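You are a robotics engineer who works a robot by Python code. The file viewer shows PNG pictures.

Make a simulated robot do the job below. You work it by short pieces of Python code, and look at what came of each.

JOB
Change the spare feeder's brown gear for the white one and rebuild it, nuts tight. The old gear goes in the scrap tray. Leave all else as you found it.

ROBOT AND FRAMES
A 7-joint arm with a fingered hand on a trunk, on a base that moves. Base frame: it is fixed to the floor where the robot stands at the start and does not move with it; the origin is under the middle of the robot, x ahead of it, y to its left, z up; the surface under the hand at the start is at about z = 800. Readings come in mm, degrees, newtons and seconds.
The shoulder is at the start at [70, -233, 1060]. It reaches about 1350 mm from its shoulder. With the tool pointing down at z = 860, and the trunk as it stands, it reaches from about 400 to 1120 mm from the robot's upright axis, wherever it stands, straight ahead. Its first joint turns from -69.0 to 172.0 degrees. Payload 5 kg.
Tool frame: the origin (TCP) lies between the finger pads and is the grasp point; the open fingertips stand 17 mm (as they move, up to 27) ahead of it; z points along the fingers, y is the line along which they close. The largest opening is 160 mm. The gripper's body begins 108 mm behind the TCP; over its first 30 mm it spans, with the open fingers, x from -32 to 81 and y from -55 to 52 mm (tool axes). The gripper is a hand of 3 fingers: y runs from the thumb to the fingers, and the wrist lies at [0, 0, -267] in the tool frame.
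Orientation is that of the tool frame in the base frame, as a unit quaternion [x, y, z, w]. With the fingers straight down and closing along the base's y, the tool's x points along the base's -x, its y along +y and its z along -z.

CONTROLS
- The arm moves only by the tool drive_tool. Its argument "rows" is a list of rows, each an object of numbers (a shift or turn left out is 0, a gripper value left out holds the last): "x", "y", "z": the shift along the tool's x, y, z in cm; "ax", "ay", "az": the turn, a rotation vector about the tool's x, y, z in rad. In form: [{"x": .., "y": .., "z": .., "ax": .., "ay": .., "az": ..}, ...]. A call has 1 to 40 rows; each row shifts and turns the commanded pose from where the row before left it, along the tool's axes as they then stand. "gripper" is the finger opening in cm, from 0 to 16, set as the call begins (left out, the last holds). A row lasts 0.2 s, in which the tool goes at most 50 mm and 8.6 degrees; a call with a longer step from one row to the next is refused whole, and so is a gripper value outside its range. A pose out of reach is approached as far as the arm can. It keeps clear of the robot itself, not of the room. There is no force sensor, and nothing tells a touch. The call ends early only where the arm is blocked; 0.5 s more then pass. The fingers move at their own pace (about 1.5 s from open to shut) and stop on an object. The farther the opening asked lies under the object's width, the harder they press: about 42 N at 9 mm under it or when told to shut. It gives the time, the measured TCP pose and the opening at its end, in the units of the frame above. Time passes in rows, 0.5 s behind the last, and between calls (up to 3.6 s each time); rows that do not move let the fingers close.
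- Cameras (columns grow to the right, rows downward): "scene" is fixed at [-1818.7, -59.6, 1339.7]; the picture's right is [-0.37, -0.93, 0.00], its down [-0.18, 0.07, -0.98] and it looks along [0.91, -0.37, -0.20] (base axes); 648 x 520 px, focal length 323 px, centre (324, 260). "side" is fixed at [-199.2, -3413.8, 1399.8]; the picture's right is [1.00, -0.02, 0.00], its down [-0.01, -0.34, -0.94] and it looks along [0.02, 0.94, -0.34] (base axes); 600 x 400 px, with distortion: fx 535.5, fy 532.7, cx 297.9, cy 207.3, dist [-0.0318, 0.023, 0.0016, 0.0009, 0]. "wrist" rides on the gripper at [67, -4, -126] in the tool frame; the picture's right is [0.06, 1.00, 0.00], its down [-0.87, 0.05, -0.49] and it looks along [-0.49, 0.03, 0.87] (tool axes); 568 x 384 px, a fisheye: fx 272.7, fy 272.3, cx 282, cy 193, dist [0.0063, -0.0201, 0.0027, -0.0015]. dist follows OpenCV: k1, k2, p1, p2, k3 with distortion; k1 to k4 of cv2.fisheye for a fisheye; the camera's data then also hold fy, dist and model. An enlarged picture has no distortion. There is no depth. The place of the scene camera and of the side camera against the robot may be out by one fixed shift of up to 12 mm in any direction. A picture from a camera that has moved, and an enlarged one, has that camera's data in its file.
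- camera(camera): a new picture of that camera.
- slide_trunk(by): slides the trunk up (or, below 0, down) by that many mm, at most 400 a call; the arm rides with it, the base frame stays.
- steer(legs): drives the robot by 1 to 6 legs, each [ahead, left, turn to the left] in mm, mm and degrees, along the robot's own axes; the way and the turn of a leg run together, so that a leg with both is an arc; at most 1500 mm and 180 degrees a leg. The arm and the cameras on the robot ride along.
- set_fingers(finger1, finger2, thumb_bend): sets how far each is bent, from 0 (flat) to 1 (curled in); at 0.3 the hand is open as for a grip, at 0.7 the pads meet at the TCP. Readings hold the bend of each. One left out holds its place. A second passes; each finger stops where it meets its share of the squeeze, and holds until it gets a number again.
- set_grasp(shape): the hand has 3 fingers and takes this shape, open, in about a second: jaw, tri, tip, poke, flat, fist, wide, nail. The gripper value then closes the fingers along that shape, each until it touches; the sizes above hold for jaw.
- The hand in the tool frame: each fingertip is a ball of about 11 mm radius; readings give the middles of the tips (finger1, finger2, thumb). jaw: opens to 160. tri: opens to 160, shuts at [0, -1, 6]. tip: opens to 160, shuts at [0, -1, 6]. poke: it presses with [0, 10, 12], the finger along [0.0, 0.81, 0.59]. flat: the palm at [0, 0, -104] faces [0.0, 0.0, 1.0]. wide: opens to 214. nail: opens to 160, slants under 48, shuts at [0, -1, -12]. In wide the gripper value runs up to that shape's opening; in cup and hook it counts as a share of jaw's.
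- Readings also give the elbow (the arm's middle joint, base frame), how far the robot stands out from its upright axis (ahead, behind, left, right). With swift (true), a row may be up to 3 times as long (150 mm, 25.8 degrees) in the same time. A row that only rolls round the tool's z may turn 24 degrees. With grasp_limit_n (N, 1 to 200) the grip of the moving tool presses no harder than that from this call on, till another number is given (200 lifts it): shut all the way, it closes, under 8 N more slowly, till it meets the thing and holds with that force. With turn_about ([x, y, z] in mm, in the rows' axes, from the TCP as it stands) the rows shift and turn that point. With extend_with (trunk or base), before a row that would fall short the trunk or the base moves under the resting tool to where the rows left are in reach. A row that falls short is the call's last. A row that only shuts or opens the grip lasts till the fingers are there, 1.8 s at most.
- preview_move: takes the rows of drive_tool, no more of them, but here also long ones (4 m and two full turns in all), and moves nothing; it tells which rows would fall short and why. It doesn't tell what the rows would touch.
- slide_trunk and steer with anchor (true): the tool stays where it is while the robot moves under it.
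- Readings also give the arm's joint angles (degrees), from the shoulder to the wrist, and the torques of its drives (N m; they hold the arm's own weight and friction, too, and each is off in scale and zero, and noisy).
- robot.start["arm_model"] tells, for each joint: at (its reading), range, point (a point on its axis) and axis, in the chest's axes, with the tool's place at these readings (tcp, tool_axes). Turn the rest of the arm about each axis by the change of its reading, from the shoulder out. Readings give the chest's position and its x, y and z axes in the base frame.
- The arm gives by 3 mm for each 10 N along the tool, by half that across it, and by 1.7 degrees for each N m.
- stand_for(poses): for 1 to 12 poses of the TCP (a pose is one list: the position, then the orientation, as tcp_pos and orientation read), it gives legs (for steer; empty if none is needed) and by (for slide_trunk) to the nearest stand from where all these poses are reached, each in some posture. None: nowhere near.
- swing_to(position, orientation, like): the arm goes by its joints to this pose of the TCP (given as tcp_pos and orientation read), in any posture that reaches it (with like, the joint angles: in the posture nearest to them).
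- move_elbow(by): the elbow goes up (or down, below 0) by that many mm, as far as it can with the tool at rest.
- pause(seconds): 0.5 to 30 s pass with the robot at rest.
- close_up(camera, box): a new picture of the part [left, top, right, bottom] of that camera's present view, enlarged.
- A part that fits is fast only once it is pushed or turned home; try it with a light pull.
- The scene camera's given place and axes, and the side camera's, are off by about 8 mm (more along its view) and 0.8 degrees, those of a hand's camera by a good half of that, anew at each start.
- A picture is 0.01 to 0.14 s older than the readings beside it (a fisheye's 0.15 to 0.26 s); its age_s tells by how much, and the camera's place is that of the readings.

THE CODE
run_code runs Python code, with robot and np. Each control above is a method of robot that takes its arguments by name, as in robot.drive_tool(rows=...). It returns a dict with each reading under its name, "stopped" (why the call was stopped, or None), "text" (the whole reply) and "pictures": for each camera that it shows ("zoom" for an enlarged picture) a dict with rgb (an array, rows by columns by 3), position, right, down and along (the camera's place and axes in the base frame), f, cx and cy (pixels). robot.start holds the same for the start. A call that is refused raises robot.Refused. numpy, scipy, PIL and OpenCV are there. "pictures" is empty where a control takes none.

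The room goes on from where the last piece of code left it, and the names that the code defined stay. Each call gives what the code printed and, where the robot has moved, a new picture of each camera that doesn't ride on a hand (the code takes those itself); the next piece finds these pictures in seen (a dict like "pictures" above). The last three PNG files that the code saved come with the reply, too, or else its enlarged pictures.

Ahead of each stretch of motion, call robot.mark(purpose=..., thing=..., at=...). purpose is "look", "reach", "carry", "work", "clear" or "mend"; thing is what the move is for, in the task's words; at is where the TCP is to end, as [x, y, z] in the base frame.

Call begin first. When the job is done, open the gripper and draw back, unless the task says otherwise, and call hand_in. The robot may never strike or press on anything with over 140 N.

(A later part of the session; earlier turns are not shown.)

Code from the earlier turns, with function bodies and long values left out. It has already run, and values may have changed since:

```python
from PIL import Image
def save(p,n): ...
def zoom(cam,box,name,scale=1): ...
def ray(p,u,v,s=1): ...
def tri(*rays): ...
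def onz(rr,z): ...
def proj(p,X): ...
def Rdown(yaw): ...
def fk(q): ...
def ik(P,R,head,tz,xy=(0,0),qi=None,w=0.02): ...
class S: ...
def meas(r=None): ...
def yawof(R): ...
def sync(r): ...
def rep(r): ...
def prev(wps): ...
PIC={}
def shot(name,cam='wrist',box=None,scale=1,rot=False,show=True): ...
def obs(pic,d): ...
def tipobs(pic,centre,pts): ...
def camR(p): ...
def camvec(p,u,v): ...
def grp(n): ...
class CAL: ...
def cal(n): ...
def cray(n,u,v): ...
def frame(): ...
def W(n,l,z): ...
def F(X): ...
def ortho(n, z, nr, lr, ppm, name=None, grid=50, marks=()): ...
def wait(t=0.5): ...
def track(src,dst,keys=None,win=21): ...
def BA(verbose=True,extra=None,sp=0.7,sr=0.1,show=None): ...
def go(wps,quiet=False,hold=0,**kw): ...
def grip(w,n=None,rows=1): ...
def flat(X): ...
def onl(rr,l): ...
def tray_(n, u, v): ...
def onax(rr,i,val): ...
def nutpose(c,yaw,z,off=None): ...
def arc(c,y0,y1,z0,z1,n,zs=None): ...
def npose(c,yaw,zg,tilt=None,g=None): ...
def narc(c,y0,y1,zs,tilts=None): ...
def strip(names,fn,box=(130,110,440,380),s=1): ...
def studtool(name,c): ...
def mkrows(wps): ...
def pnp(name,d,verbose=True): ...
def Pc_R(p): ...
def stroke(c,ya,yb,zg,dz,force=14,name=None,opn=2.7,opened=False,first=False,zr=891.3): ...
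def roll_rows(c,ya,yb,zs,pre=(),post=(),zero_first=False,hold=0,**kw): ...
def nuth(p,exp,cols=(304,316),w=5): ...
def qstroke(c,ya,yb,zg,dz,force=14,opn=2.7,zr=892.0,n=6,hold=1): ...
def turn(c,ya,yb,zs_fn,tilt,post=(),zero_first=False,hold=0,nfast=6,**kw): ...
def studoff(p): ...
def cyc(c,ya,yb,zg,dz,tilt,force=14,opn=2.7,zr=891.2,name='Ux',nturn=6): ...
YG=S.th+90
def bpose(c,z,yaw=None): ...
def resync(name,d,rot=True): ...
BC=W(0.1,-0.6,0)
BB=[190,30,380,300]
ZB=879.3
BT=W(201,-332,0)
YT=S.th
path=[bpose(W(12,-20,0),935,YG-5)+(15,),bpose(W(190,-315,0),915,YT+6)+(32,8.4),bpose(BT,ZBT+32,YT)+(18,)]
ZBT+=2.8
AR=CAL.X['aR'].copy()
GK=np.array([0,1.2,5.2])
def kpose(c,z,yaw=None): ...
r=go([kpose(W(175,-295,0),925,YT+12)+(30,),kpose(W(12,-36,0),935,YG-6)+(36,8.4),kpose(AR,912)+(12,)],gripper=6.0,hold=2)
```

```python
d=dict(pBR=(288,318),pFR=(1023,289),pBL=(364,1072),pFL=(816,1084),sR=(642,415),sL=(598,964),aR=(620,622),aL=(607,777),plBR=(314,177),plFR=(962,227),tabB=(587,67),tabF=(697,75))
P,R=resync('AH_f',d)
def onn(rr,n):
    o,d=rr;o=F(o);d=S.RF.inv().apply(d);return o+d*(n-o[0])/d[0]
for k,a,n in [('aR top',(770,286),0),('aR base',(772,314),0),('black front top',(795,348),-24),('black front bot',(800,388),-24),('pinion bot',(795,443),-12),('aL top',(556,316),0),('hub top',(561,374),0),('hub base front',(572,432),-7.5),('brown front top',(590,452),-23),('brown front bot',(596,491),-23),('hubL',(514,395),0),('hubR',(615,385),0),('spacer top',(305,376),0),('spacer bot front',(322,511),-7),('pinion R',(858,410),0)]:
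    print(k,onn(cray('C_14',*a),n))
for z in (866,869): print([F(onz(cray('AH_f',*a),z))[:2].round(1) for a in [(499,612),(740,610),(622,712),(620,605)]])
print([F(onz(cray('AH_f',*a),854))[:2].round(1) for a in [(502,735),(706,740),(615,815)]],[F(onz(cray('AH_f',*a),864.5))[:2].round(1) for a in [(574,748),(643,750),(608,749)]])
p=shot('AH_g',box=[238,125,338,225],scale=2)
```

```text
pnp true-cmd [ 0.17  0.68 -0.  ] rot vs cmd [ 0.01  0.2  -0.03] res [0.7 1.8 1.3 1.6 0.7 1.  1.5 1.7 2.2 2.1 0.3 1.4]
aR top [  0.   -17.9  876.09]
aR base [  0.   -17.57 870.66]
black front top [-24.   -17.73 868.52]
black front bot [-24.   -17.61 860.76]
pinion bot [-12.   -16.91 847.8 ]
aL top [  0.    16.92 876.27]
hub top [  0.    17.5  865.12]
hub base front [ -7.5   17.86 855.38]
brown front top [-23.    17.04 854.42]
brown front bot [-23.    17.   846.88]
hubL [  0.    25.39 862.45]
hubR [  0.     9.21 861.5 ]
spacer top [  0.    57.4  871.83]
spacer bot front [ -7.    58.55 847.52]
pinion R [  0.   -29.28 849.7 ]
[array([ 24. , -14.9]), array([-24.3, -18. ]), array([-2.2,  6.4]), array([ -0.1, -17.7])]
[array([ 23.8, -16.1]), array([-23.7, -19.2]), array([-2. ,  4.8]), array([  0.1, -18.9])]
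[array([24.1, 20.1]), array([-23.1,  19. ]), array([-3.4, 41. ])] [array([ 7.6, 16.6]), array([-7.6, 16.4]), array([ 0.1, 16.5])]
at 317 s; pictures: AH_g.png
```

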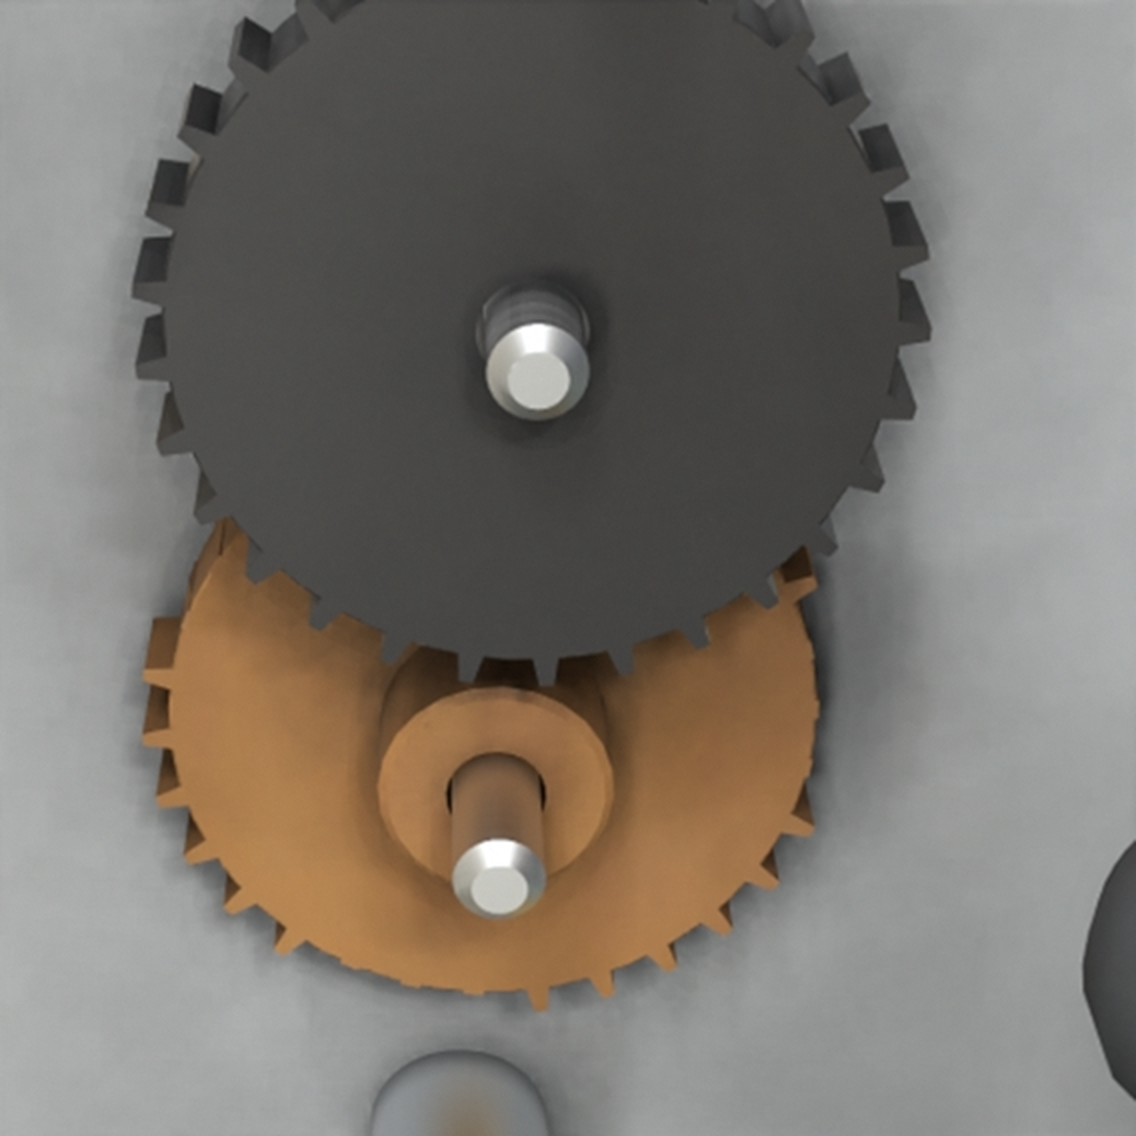

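```python
ZK=864.3
r=go([kpose(AR,875)+(13,),kpose(AR,ZK)+(4,)])
r=grip(0,20,rows=2)
GBX=[205,95,365,255]
p=shot('AI_f',box=GBX,scale=2);Pblk=(S.P.copy(),S.R)
KB=W(15,178,0)
robot.mark(purpose='carry',thing="black gear",at=list(kpose(KB,819)[0]))
r=go([kpose(AR,ZK+12)+(3,),kpose(AR,ZK+34)+(5.5,),kpose(AR,925)+(13,)],hold=1);print(r['fingertips'])
p=shot('AJ_f',box=GBX,scale=2)
p=shot('C_15','scene',[98,256,148,296],scale=2)
```

```text
t 318.4 P [399.5 328.3 869.3] err [ 1.   0.2 -0.1] yaw 106.3 rerr [ 0.1  0.1 -0.2] w 59.7 stop None 
   q [129.9, 16.0, -115.1, 120.5, -58.4, 27.5, 37.0] tq [47.73, 4.91, 12.9, -2.7, 0.4, 0.15, -0.11]
t 320.0 P [399.5 328.3 869.2] err [ 1.   0.2 -0.2] yaw 106.3 rerr [ 0.1  0.1 -0.2] w 37.8 stop None 
   q [129.9, 16.0, -115.1, 120.5, -58.4, 27.5, 37.0] tq [48.65, 5.27, 11.07, -4.66, 0.41, -0.01, 0.27]
   tips [[15.6, 27.6, 6.7], [-15.1, 26.9, 5.7], [-0.1, -30.4, 4.0]] [0.62, 0.62, 0.6]
t 322.6 P [397.8 327.  930.4] err [-0.7 -1.1  0.2] yaw 106.3 rerr [ 0.1  0.1 -0.2] w 37.4 stop None 
   q [134.1, 16.9, -112.9, 118.9, -60.5, 33.6, 35.6] tq [45.34, 4.42, 11.66, -4.33, 0.24, 0.13, 0.0]
[[15.6, 27.6, 6.7], [-15.1, 26.9, 5.7], [-0.1, -30.4, 4.0]]
at 323 s; pictures: scene, side, AI_f.png, AJ_f.png, C_15.png
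```

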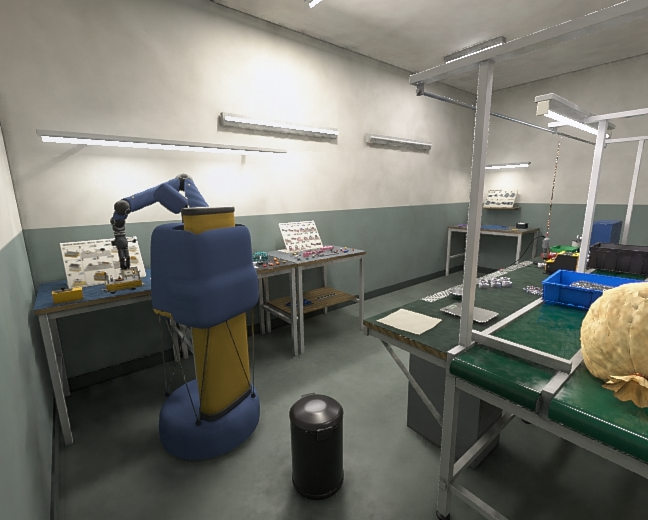

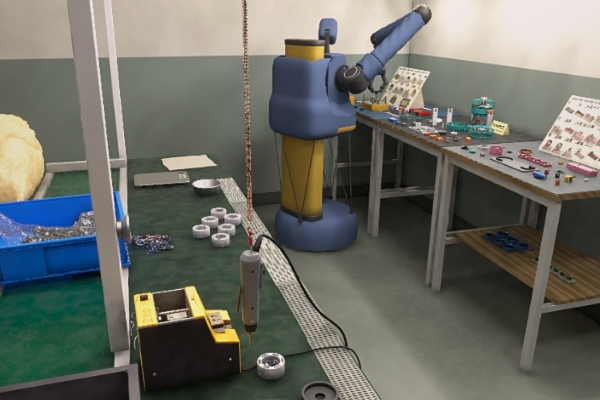

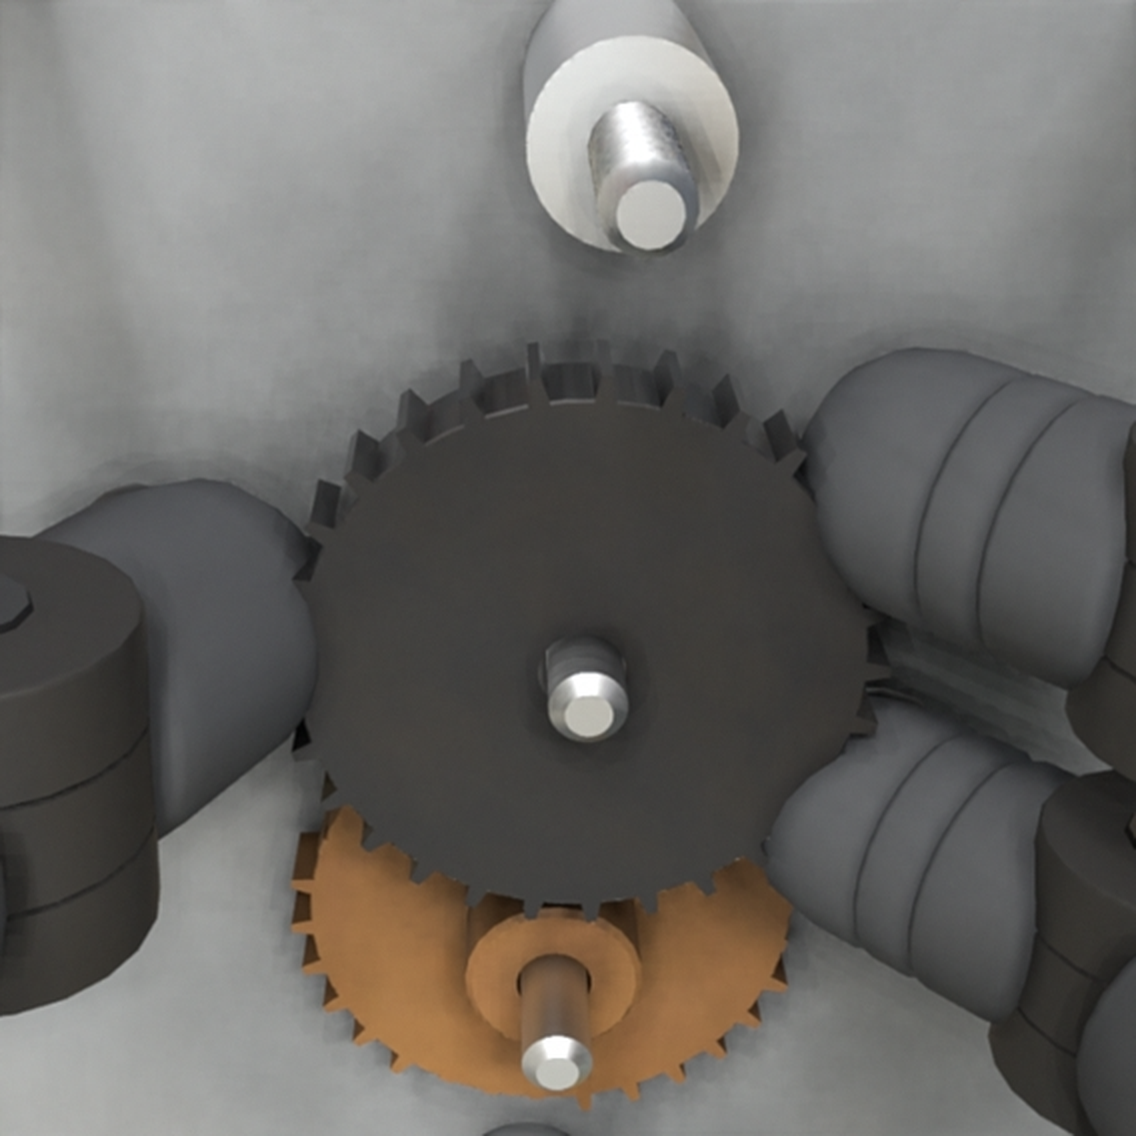

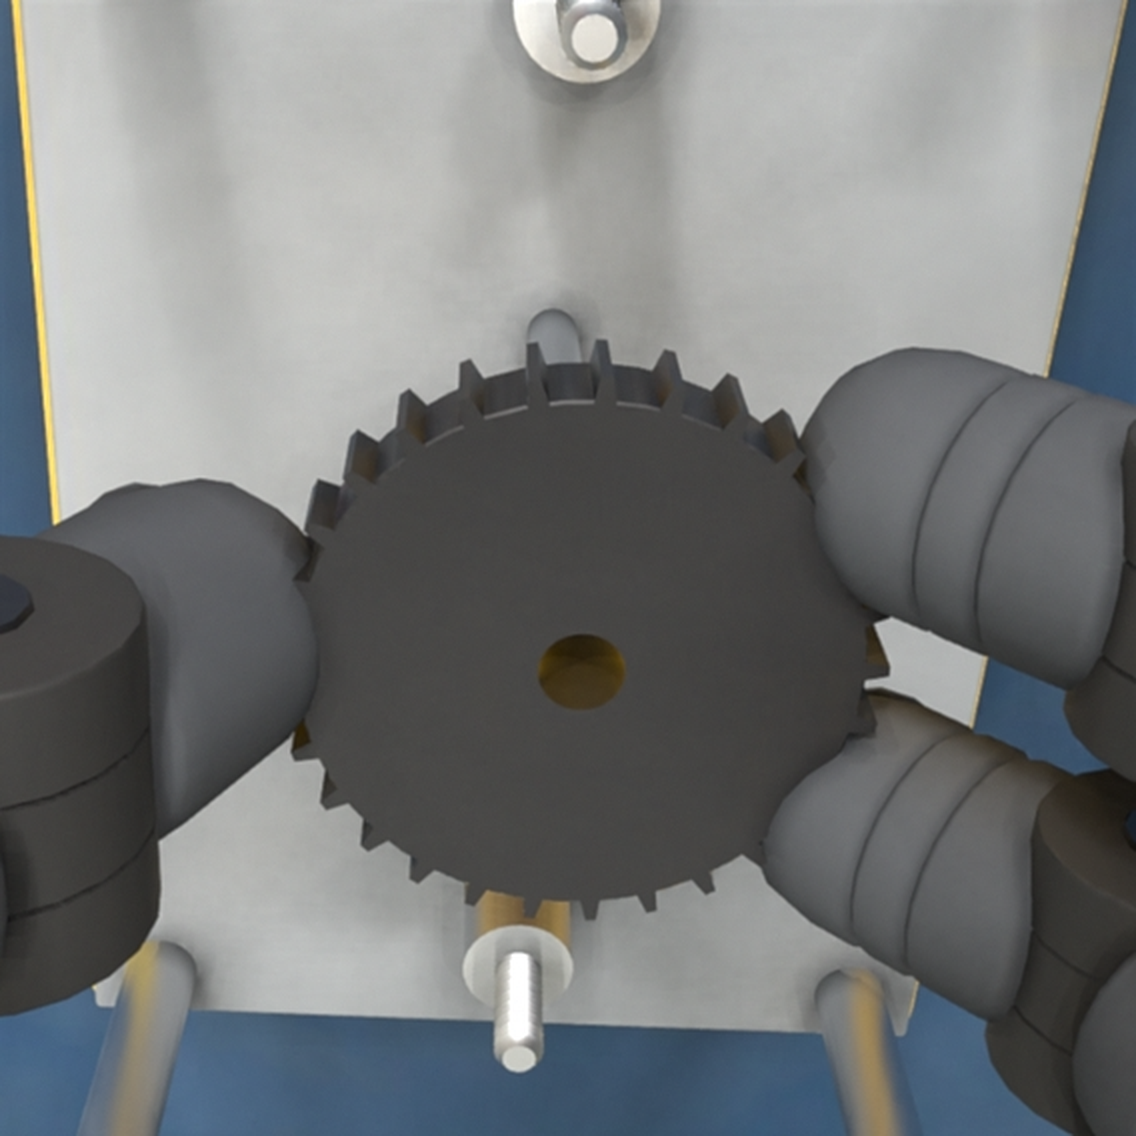

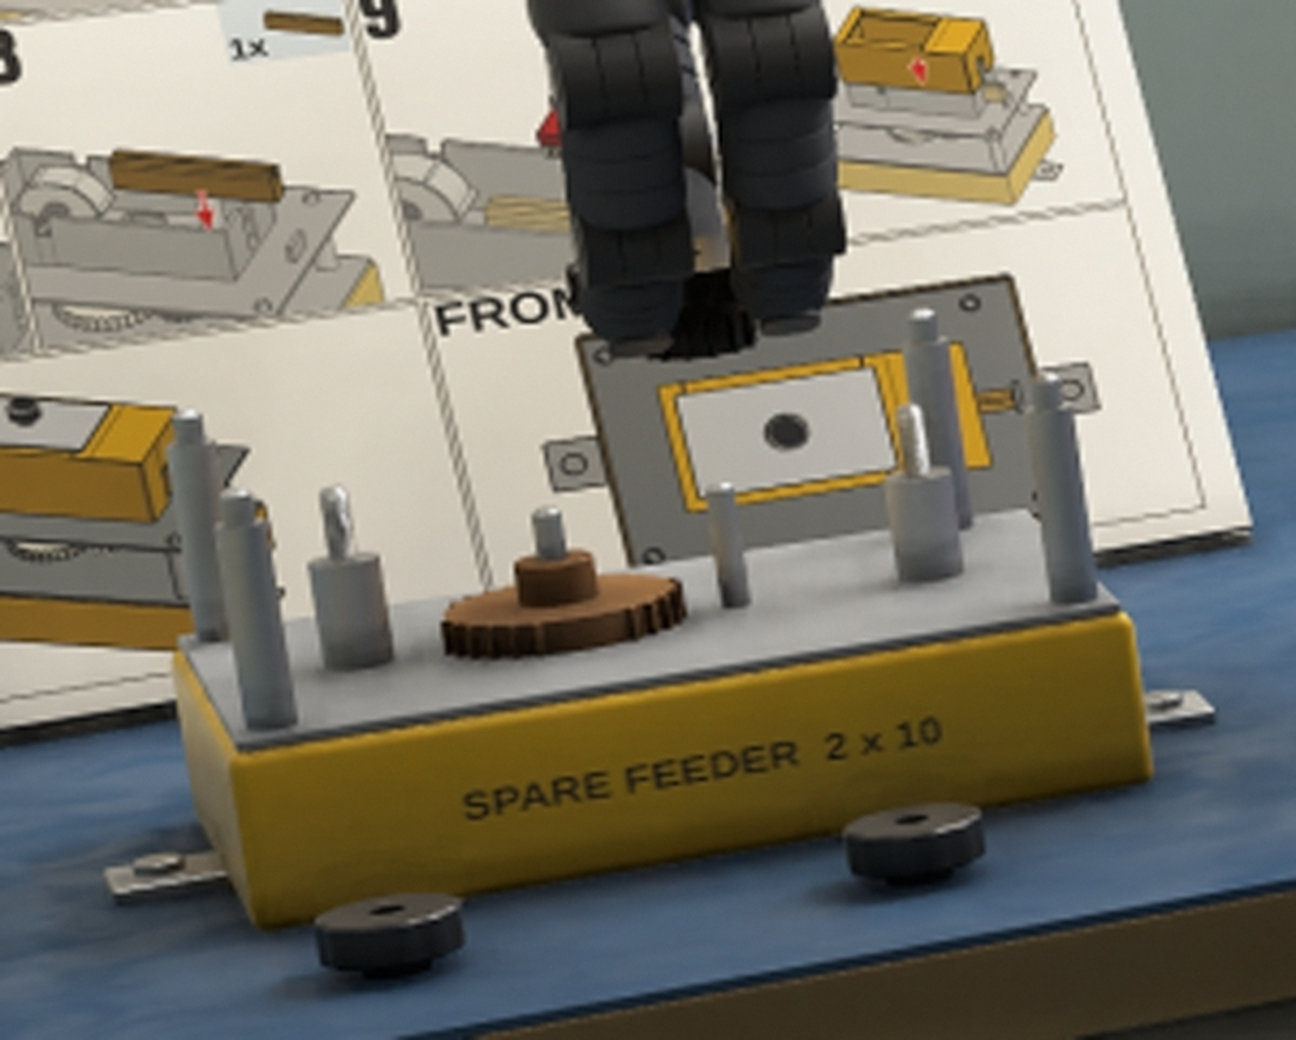

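```python
r=go([kpose(W(2,10,0),932)+(15,),kpose(W(13,150,0),925)+(36,),kpose(KB,880)+(28,),kpose(KB,828)+(18,),kpose(KB,818.2)+(3,)],hold=1)
p=shot('AK_f',box=GBX,show=False)
p=shot('C_16','scene',[70,270,115,303],scale=2)
```

```text
t 325.9 P [356.7 519.1 824.5] err [-0.6 -1.2  1.2] yaw 106.7 rerr [ 0.1 -0.   0.2] w 37.3 stop None 
   q [123.0, -2.6, -116.6, 96.5, -57.3, 30.6, 33.0] tq [55.01, 10.61, 12.59, -3.81, 0.49, 0.11, 0.31]
at 326 s; pictures: scene, side, C_16.png
```

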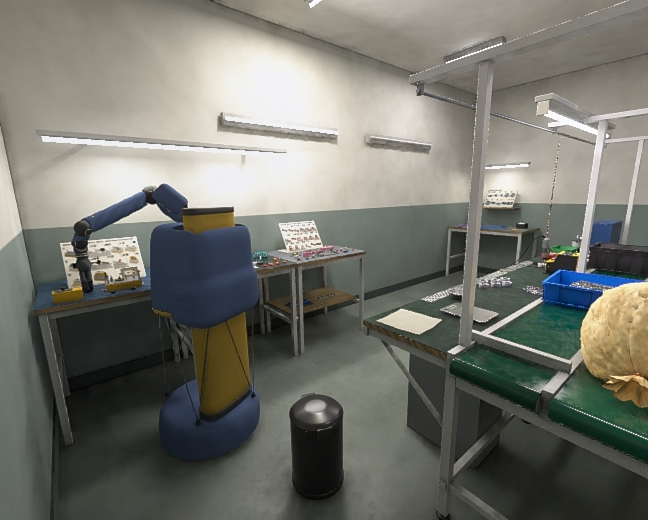

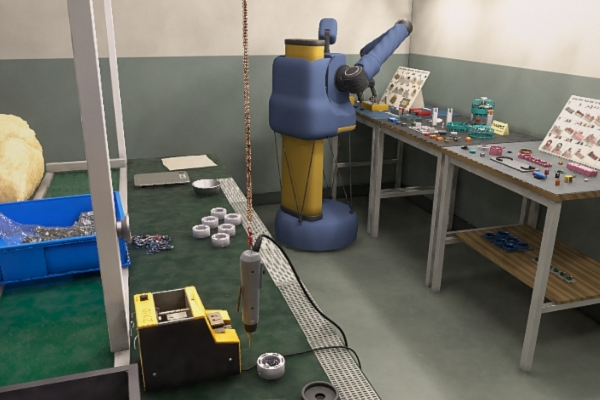

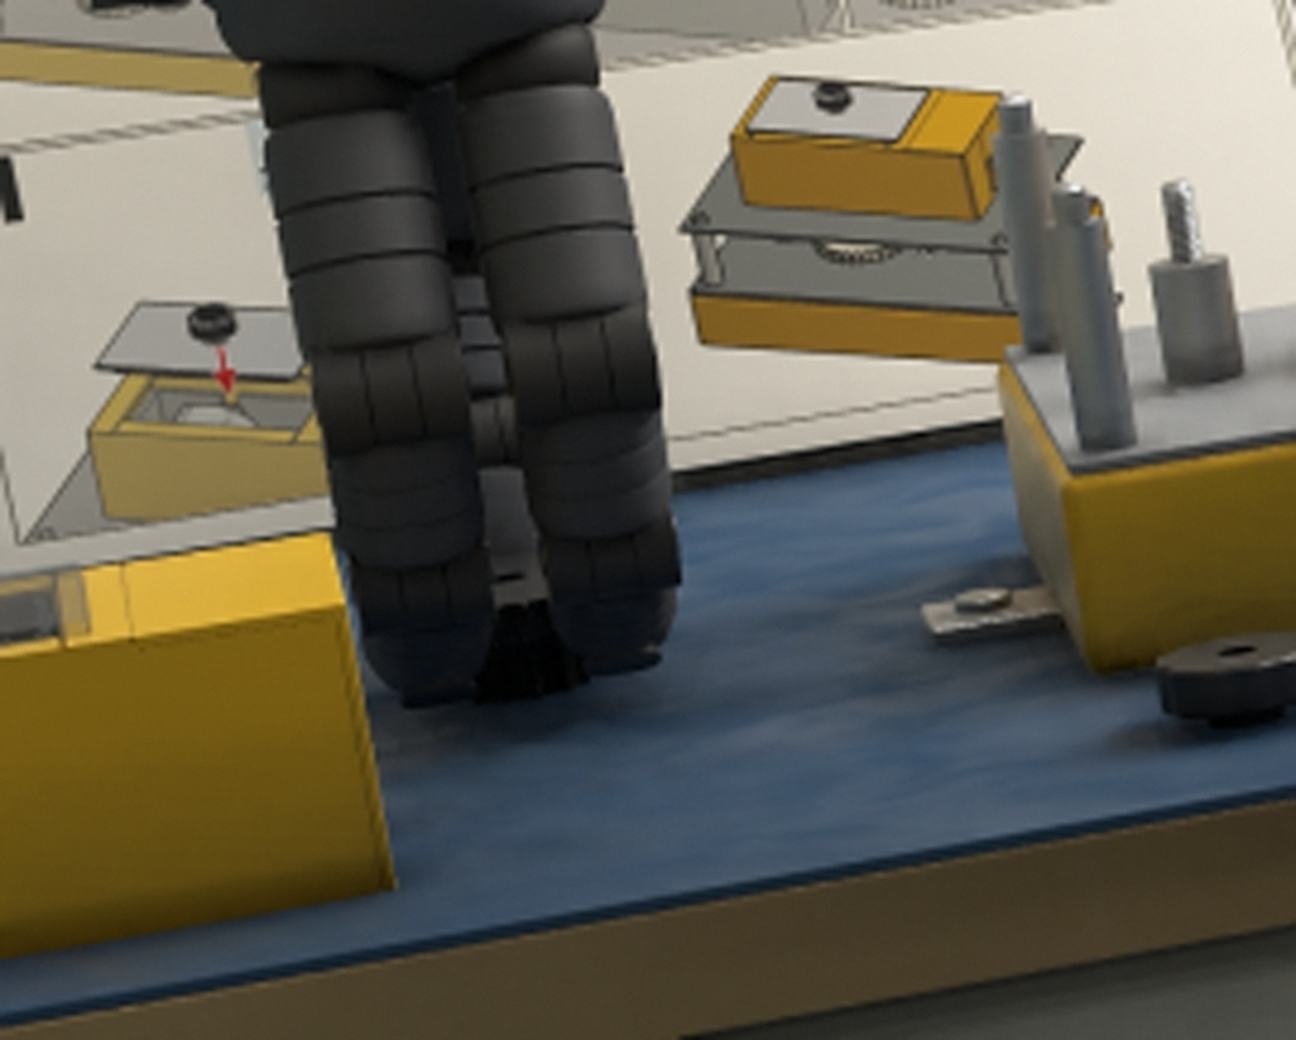

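```python
robot.mark(purpose='clear',thing="black gear",at=list(kpose(KB,900)[0]))
r=go([],gripper=5.4,hold=2)
p=shot('AL_f',box=GBX,scale=1);PblkB=(S.P.copy(),S.R)
r=go([kpose(KB,830)+(6,),kpose(KB,890)+(30,),(W(10,160,935),Rdown(YG),25)],hold=2)
p=shot('AM_f',box=[170,90,400,330],scale=2)
robot.mark(purpose='reach',thing="brown gear",at=list(W(0,17,865)))
r=robot.set_grasp(shape='nail');S.last=r;print(r['fingertips'],r['width'],r['bend'])
r=go([(W(2,40,935),Rdown(YG),35),(W(0.3,16.9,915),Rdown(YG),15)],gripper=4.7,hold=3);print(r['fingertips'],r['bend'])
p=shot('S_16','side',[358,80,398,110],scale=2)
```

```text
t 327.4 P [356.6 519.  824.6] err [-0.7 -1.3  1.3] yaw 106.7 rerr [ 0.1 -0.   0.2] w 53.3 stop None 
   q [123.0, -2.6, -116.6, 96.6, -57.3, 30.6, 33.1] tq [55.32, 11.65, 11.2, -3.84, 0.5, 0.15, 0.08]
t 329.3 P [357.  500.8 935.6] err [ 0.7 -0.4  0.6] yaw 106.4 rerr [-0.2  0.  -0. ] w 52.3 stop None 
   q [131.1, -0.2, -113.2, 97.5, -61.3, 37.5, 32.1] tq [52.23, 10.27, 10.98, -4.89, 0.33, 0.15, 0.07]
[[15.6, 89.0, 6.7], [-15.1, 89.1, 6.5], [0.0, -90.5, 5.1]] 158.4 [0.31, 0.31, 0.32]
t 332.7 P [386.8 360.  913. ] err [-0.7 -1.3 -2. ] yaw 106.4 rerr [-0.2  0.  -0. ] w 46.5 stop None 
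   q [132.6, 12.9, -112.9, 116.4, -60.3, 31.5, 36.7] tq [46.18, 6.38, 11.52, -4.05, 0.28, 0.19, 0.03]
[[14.9, 32.3, -12.3], [-15.0, 32.8, -12.0], [0.3, -34.0, -10.0]] [0.64, 0.64, 0.51]
at 333 s; pictures: scene, side, AL_f.png, AM_f.png, S_16.png
```

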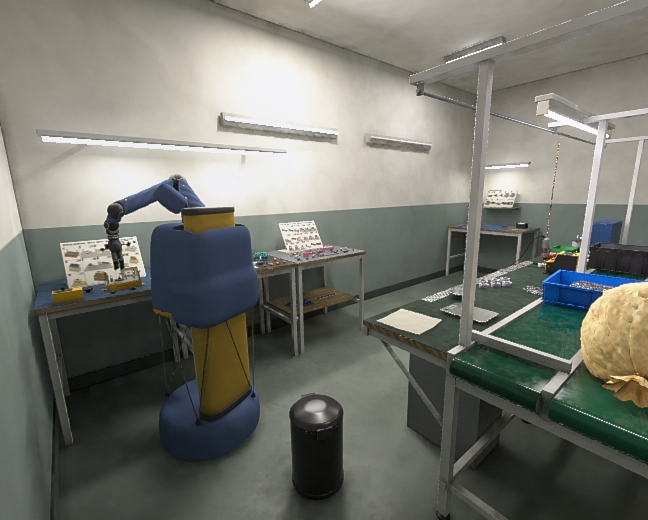

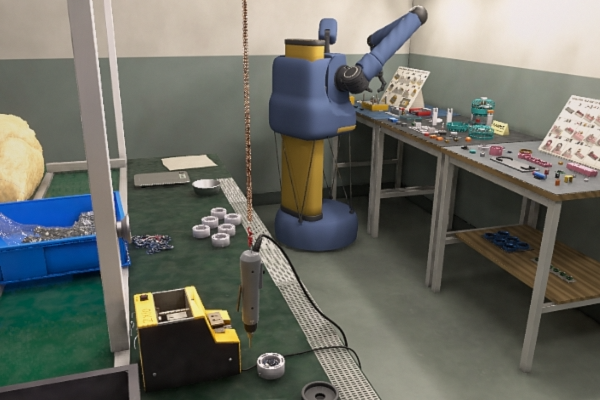

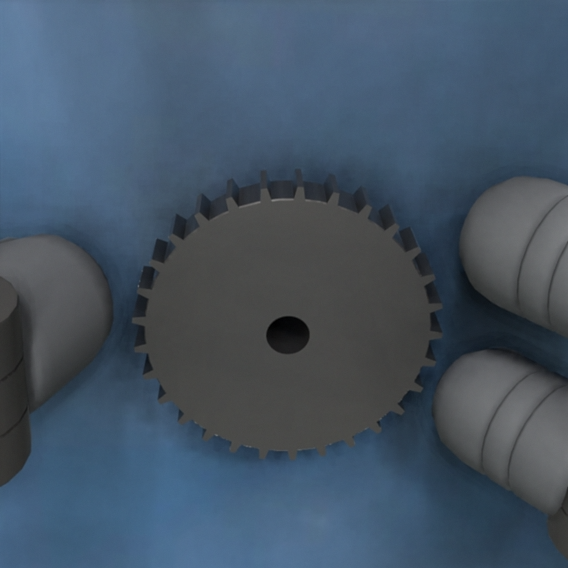

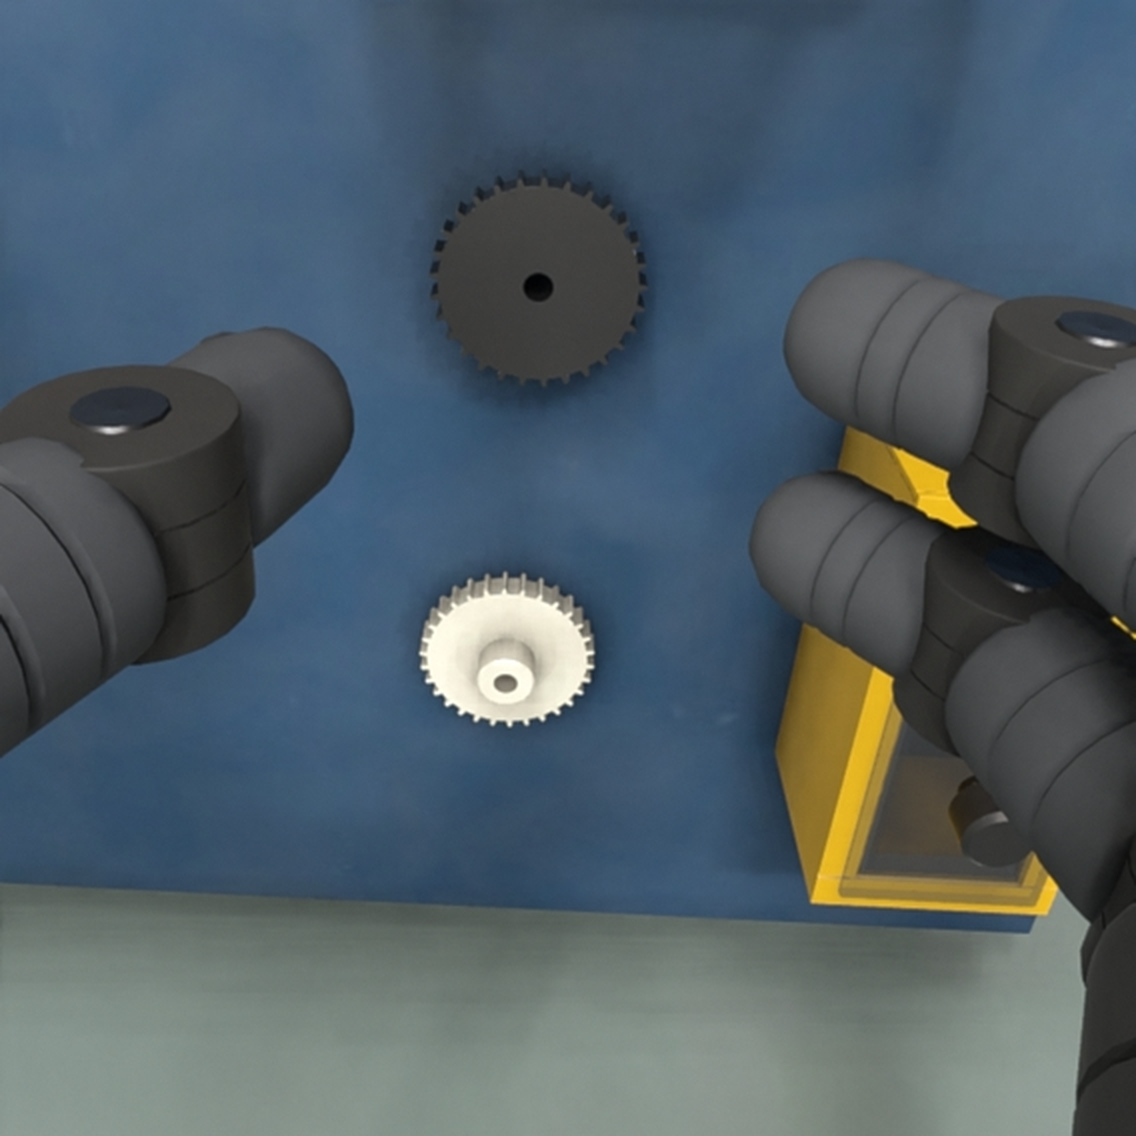

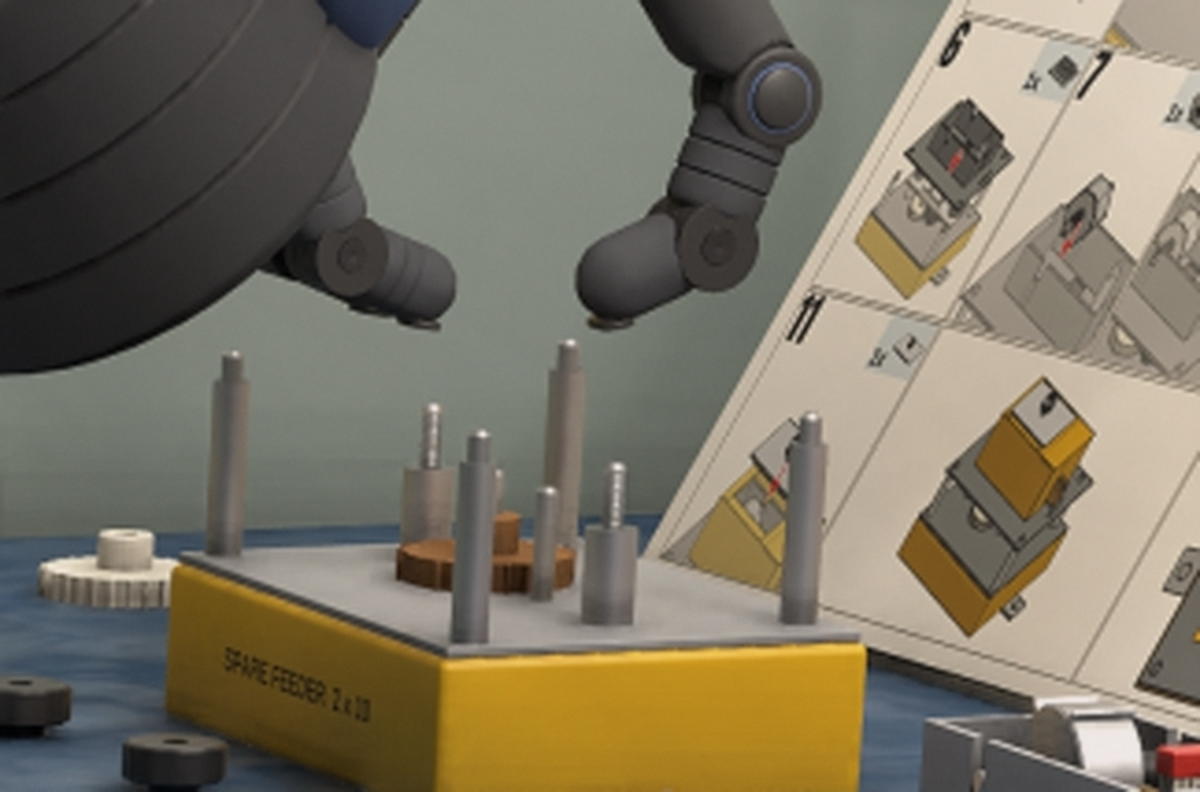

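```python
p=shot('S_17','side',[364,84,388,100],scale=2)
p=shot('C_17','scene',[106,260,136,284],scale=2)
p=shot('AN_f',box=[160,20,410,320],scale=2.2)
```

```text
at 333 s; pictures: S_17.png, C_17.png, AN_f.png
```

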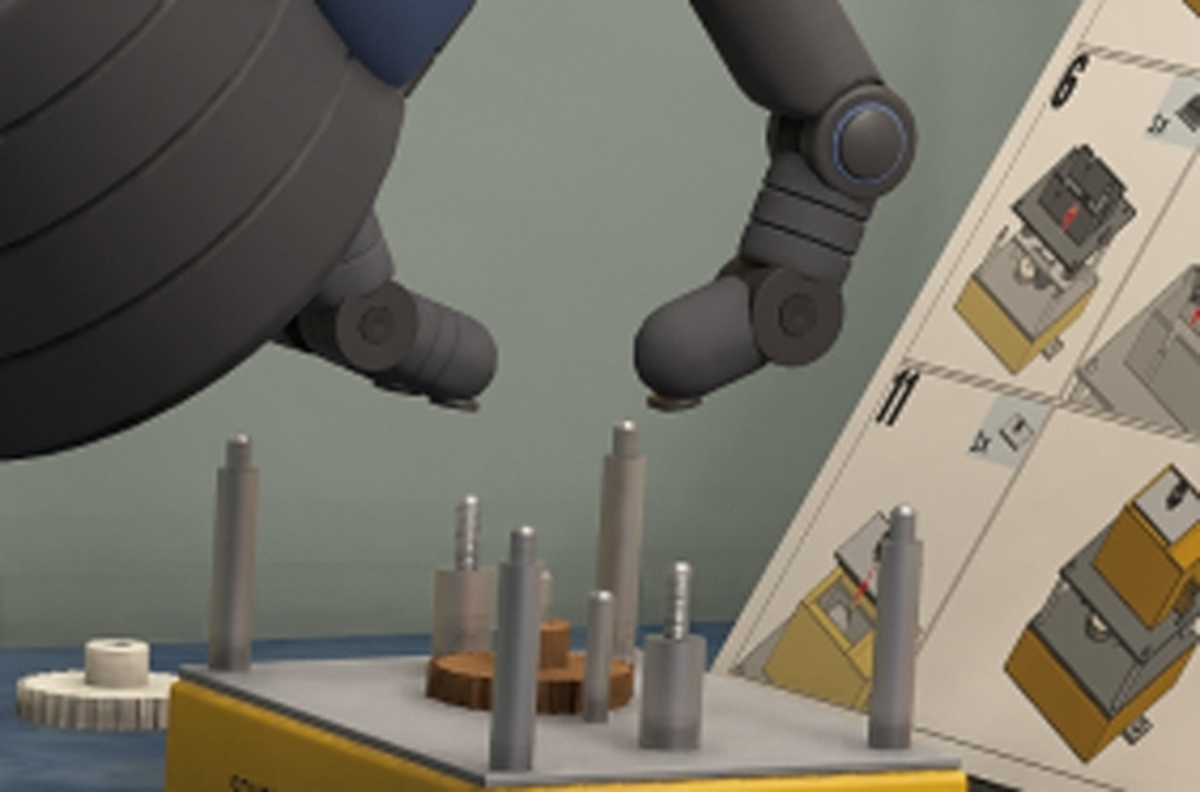

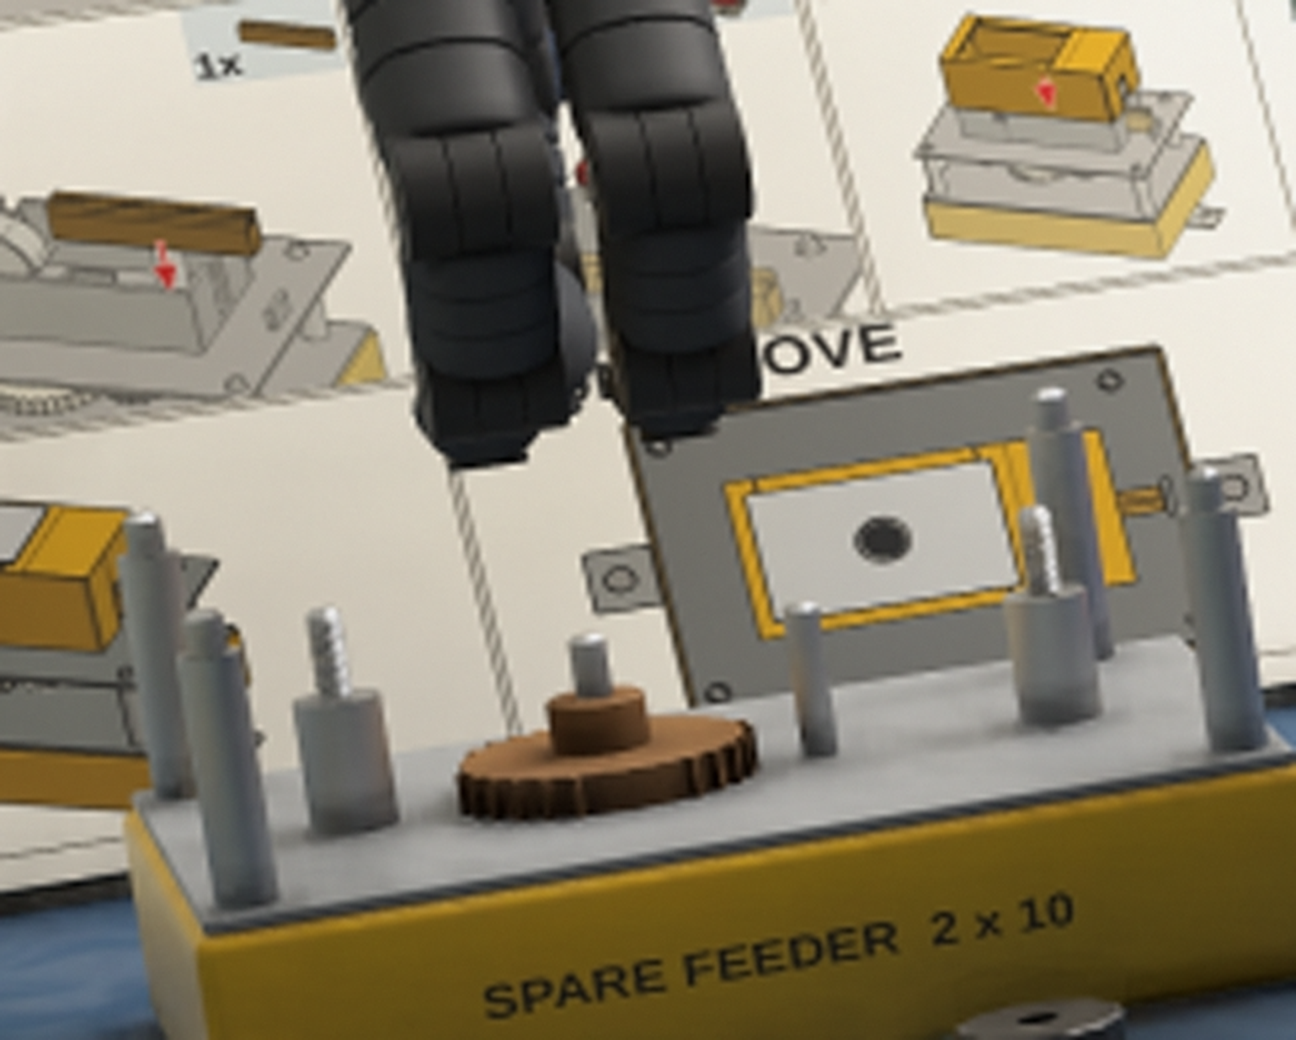

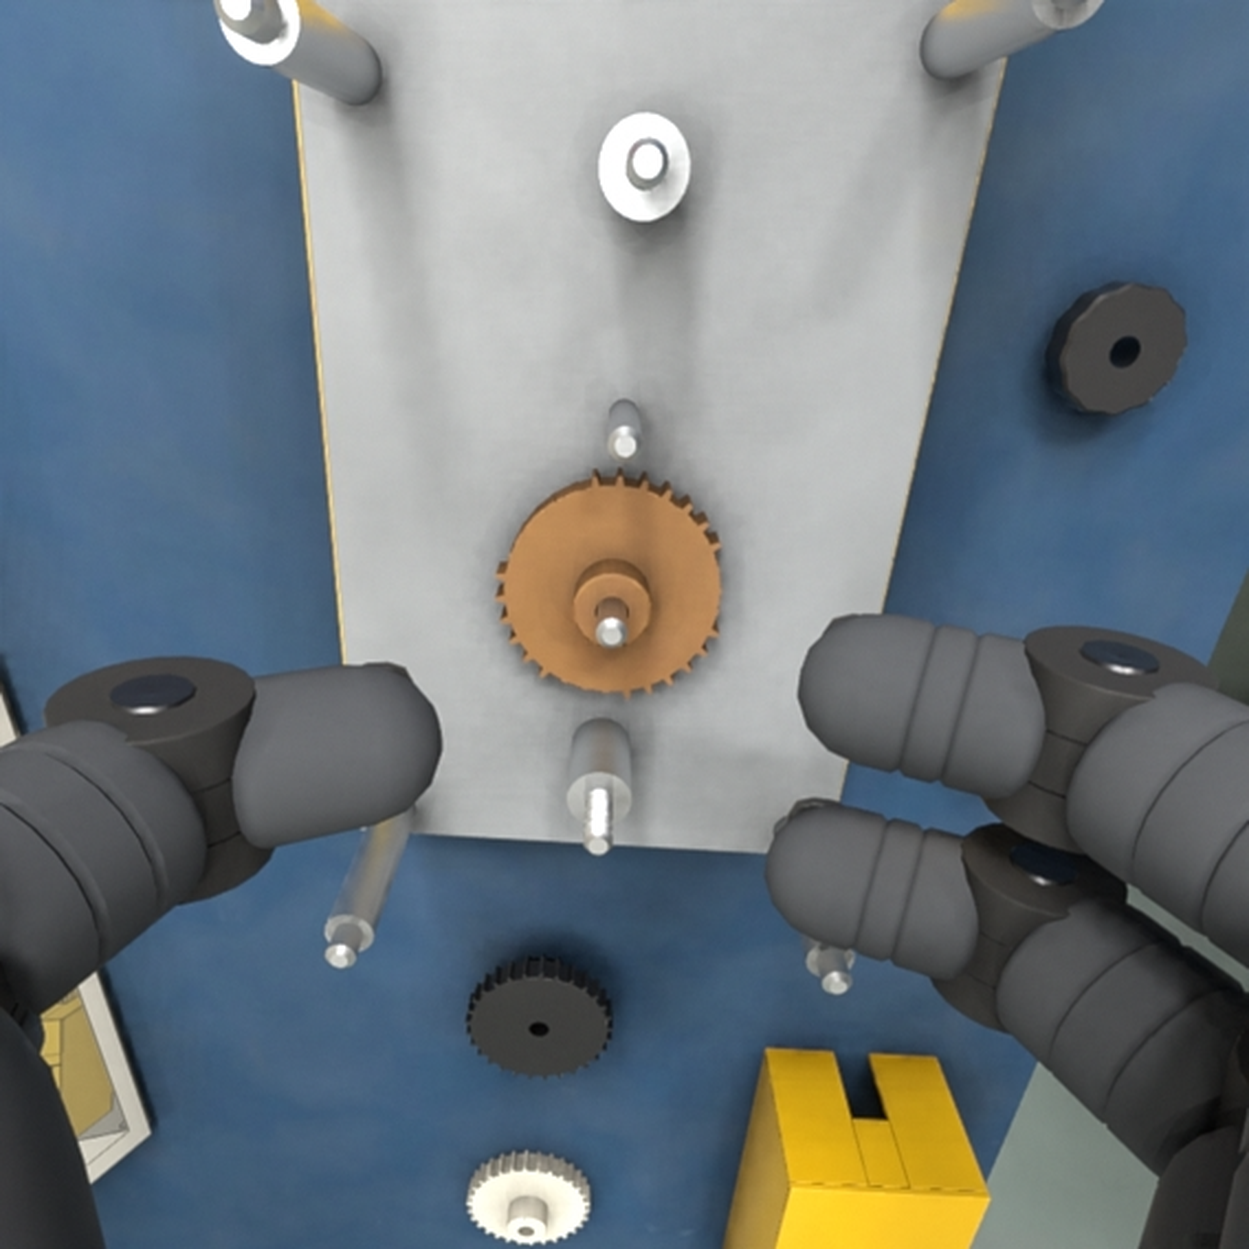

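```python
d=dict(pBR=(236,8),pBL=(339,957),pFL=(837,983),sR=(648,161),sL=(598,846),aR=(624,446),aL=(611,634))
P,R=resync('AN_f',d);print(F(P))
f=F(P)
for k,a,l in [('f1 nail front',(477,408),f[1]-15-3),('f1 nail bottom',(462,411),f[1]-15-4),('f1 nail rear',(432,401),f[1]-15+4),('f1 ball front',(497,358),f[1]-15),('f1 ball bottom',(455,399),f[1]-15),('t nail front',(648,405),f[1]+4),('t nail bottom',(672,411),f[1]-5),('t nail rear',(702,403),f[1]-4),('t ball front',(635,353),f[1]),('t ball bottom',(678,398),f[1]),('pBL',(626,424),78.8),('pFL',(238,437),78.8),('sL',(470,497),56.9),('aR',(600,594),-18),('plate at aR',(596,720),-19.5)]:
    print(k,onl(cray('S_17',*a),l))
for k,a,n in [('f2 nail',(490,465),-38),('f1 nail',(680,439),-38),('aL',(587,637),0)]: print(k,onn(cray('C_17',*a),n))
im=Image.fromarray(np.asarray(PIC['S_17']['rgb']).astype('uint8')).crop((180,140,400,220)).resize((1320,480),Image.BICUBIC);im.save('t.png')
```

```text
pnp true-cmd [-0.97 -1.34  0.3 ] rot vs cmd [-0.02 -0.02 -0.12] res [1.5 1.5 1.  2.3 0.8 1.8 0.3]
[ -1.01  15.93 915.28]
f1 nail front [-26.79  -2.07 917.47]
f1 nail bottom [-31.02  -3.07 917.05]
f1 nail rear [-35.03   4.93 918.46]
f1 ball front [-20.98   0.93 928.33]
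f1 ball bottom [-31.08   0.93 919.29]
t nail front [ 27.21  19.93 913.67]
t nail bottom [ 29.13  10.93 913.35]
t nail rear [ 37.2   11.93 914.81]
t ball front [ 21.22  15.93 926.33]
t ball bottom [ 32.89  15.93 915.6 ]
pBL [ 49.99  78.8  901.11]
pFL [-50.37  78.8  901.33]
sL [  0.15  56.9  888.49]
aR [ -0.53 -18.   876.05]
plate at aR [ -0.51 -19.5  847.24]
f2 nail [-38.    31.85 918.32]
f1 nail [-38.     1.83 918.38]
aL [  0.    17.11 876.11]
at 333 s; pictures: t.png
```

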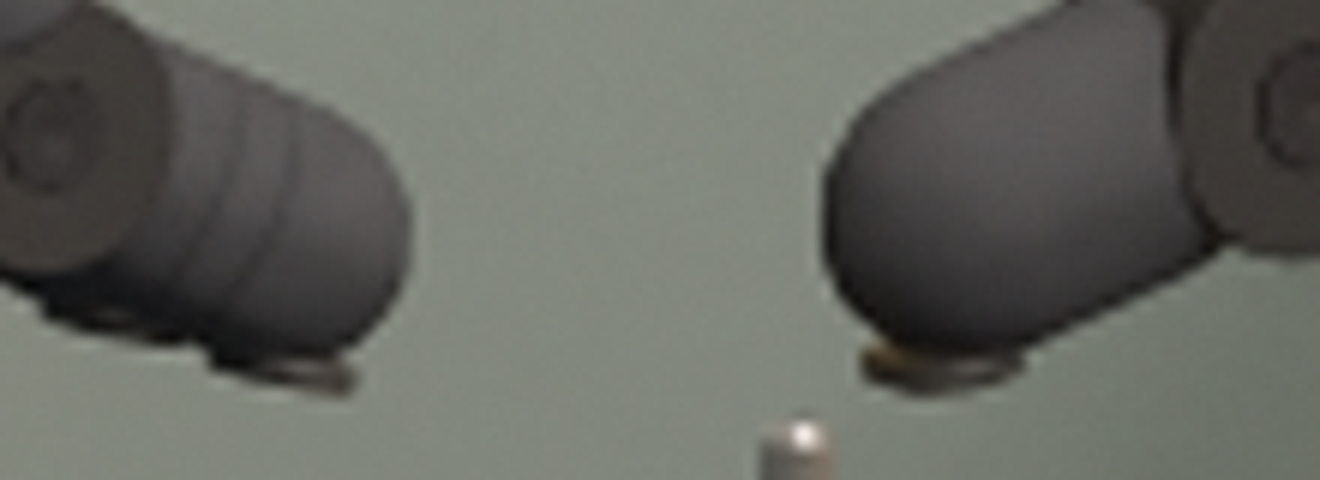

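```python
GN=np.array([0,0.5,0.0])
def gpose(c,z,yaw=None): return npose(c,YG if yaw is None else yaw,z,4,GN)
AL=CAL.X['aL'].copy();ZGR=850.6
r=go([gpose(AL,895)+(12,),gpose(AL,860)+(12,),gpose(AL,ZGR)+(3.5,)],hold=1)
p=shot('S_18','side',[362,88,392,108],scale=2)
r=grip(0,8,rows=2)
p=shot('AO_f',box=GBX,scale=2)
p=shot('S_19','side',[362,88,392,108],scale=2)
```

```text
t 334.6 P [388.8 361.  850. ] err [ 0.8 -0.3 -0.6] yaw 106.8 rerr [-0.  -0.2  0.3] w 49.0 stop None 
   q [129.1, 10.3, -115.3, 119.0, -59.4, 22.2, 39.4] tq [49.95, 7.51, 12.11, -3.49, 0.11, 0.19, 0.1]
t 336.2 P [388.5 361.  850.1] err [ 0.5 -0.3 -0.5] yaw 106.8 rerr [-0.  -0.2  0.3] w 31.2 stop None 
   q [129.1, 10.3, -115.3, 119.1, -59.4, 22.1, 39.4] tq [49.33, 8.0, 11.24, -2.19, -0.14, 0.03, 0.11]
   tips [[15.4, 28.8, -11.9], [-14.0, 28.0, -11.7], [-0.5, -21.9, -12.9]] [0.66, 0.66, 0.56]
at 336 s; pictures: scene, side, S_18.png, AO_f.png, S_19.png
```

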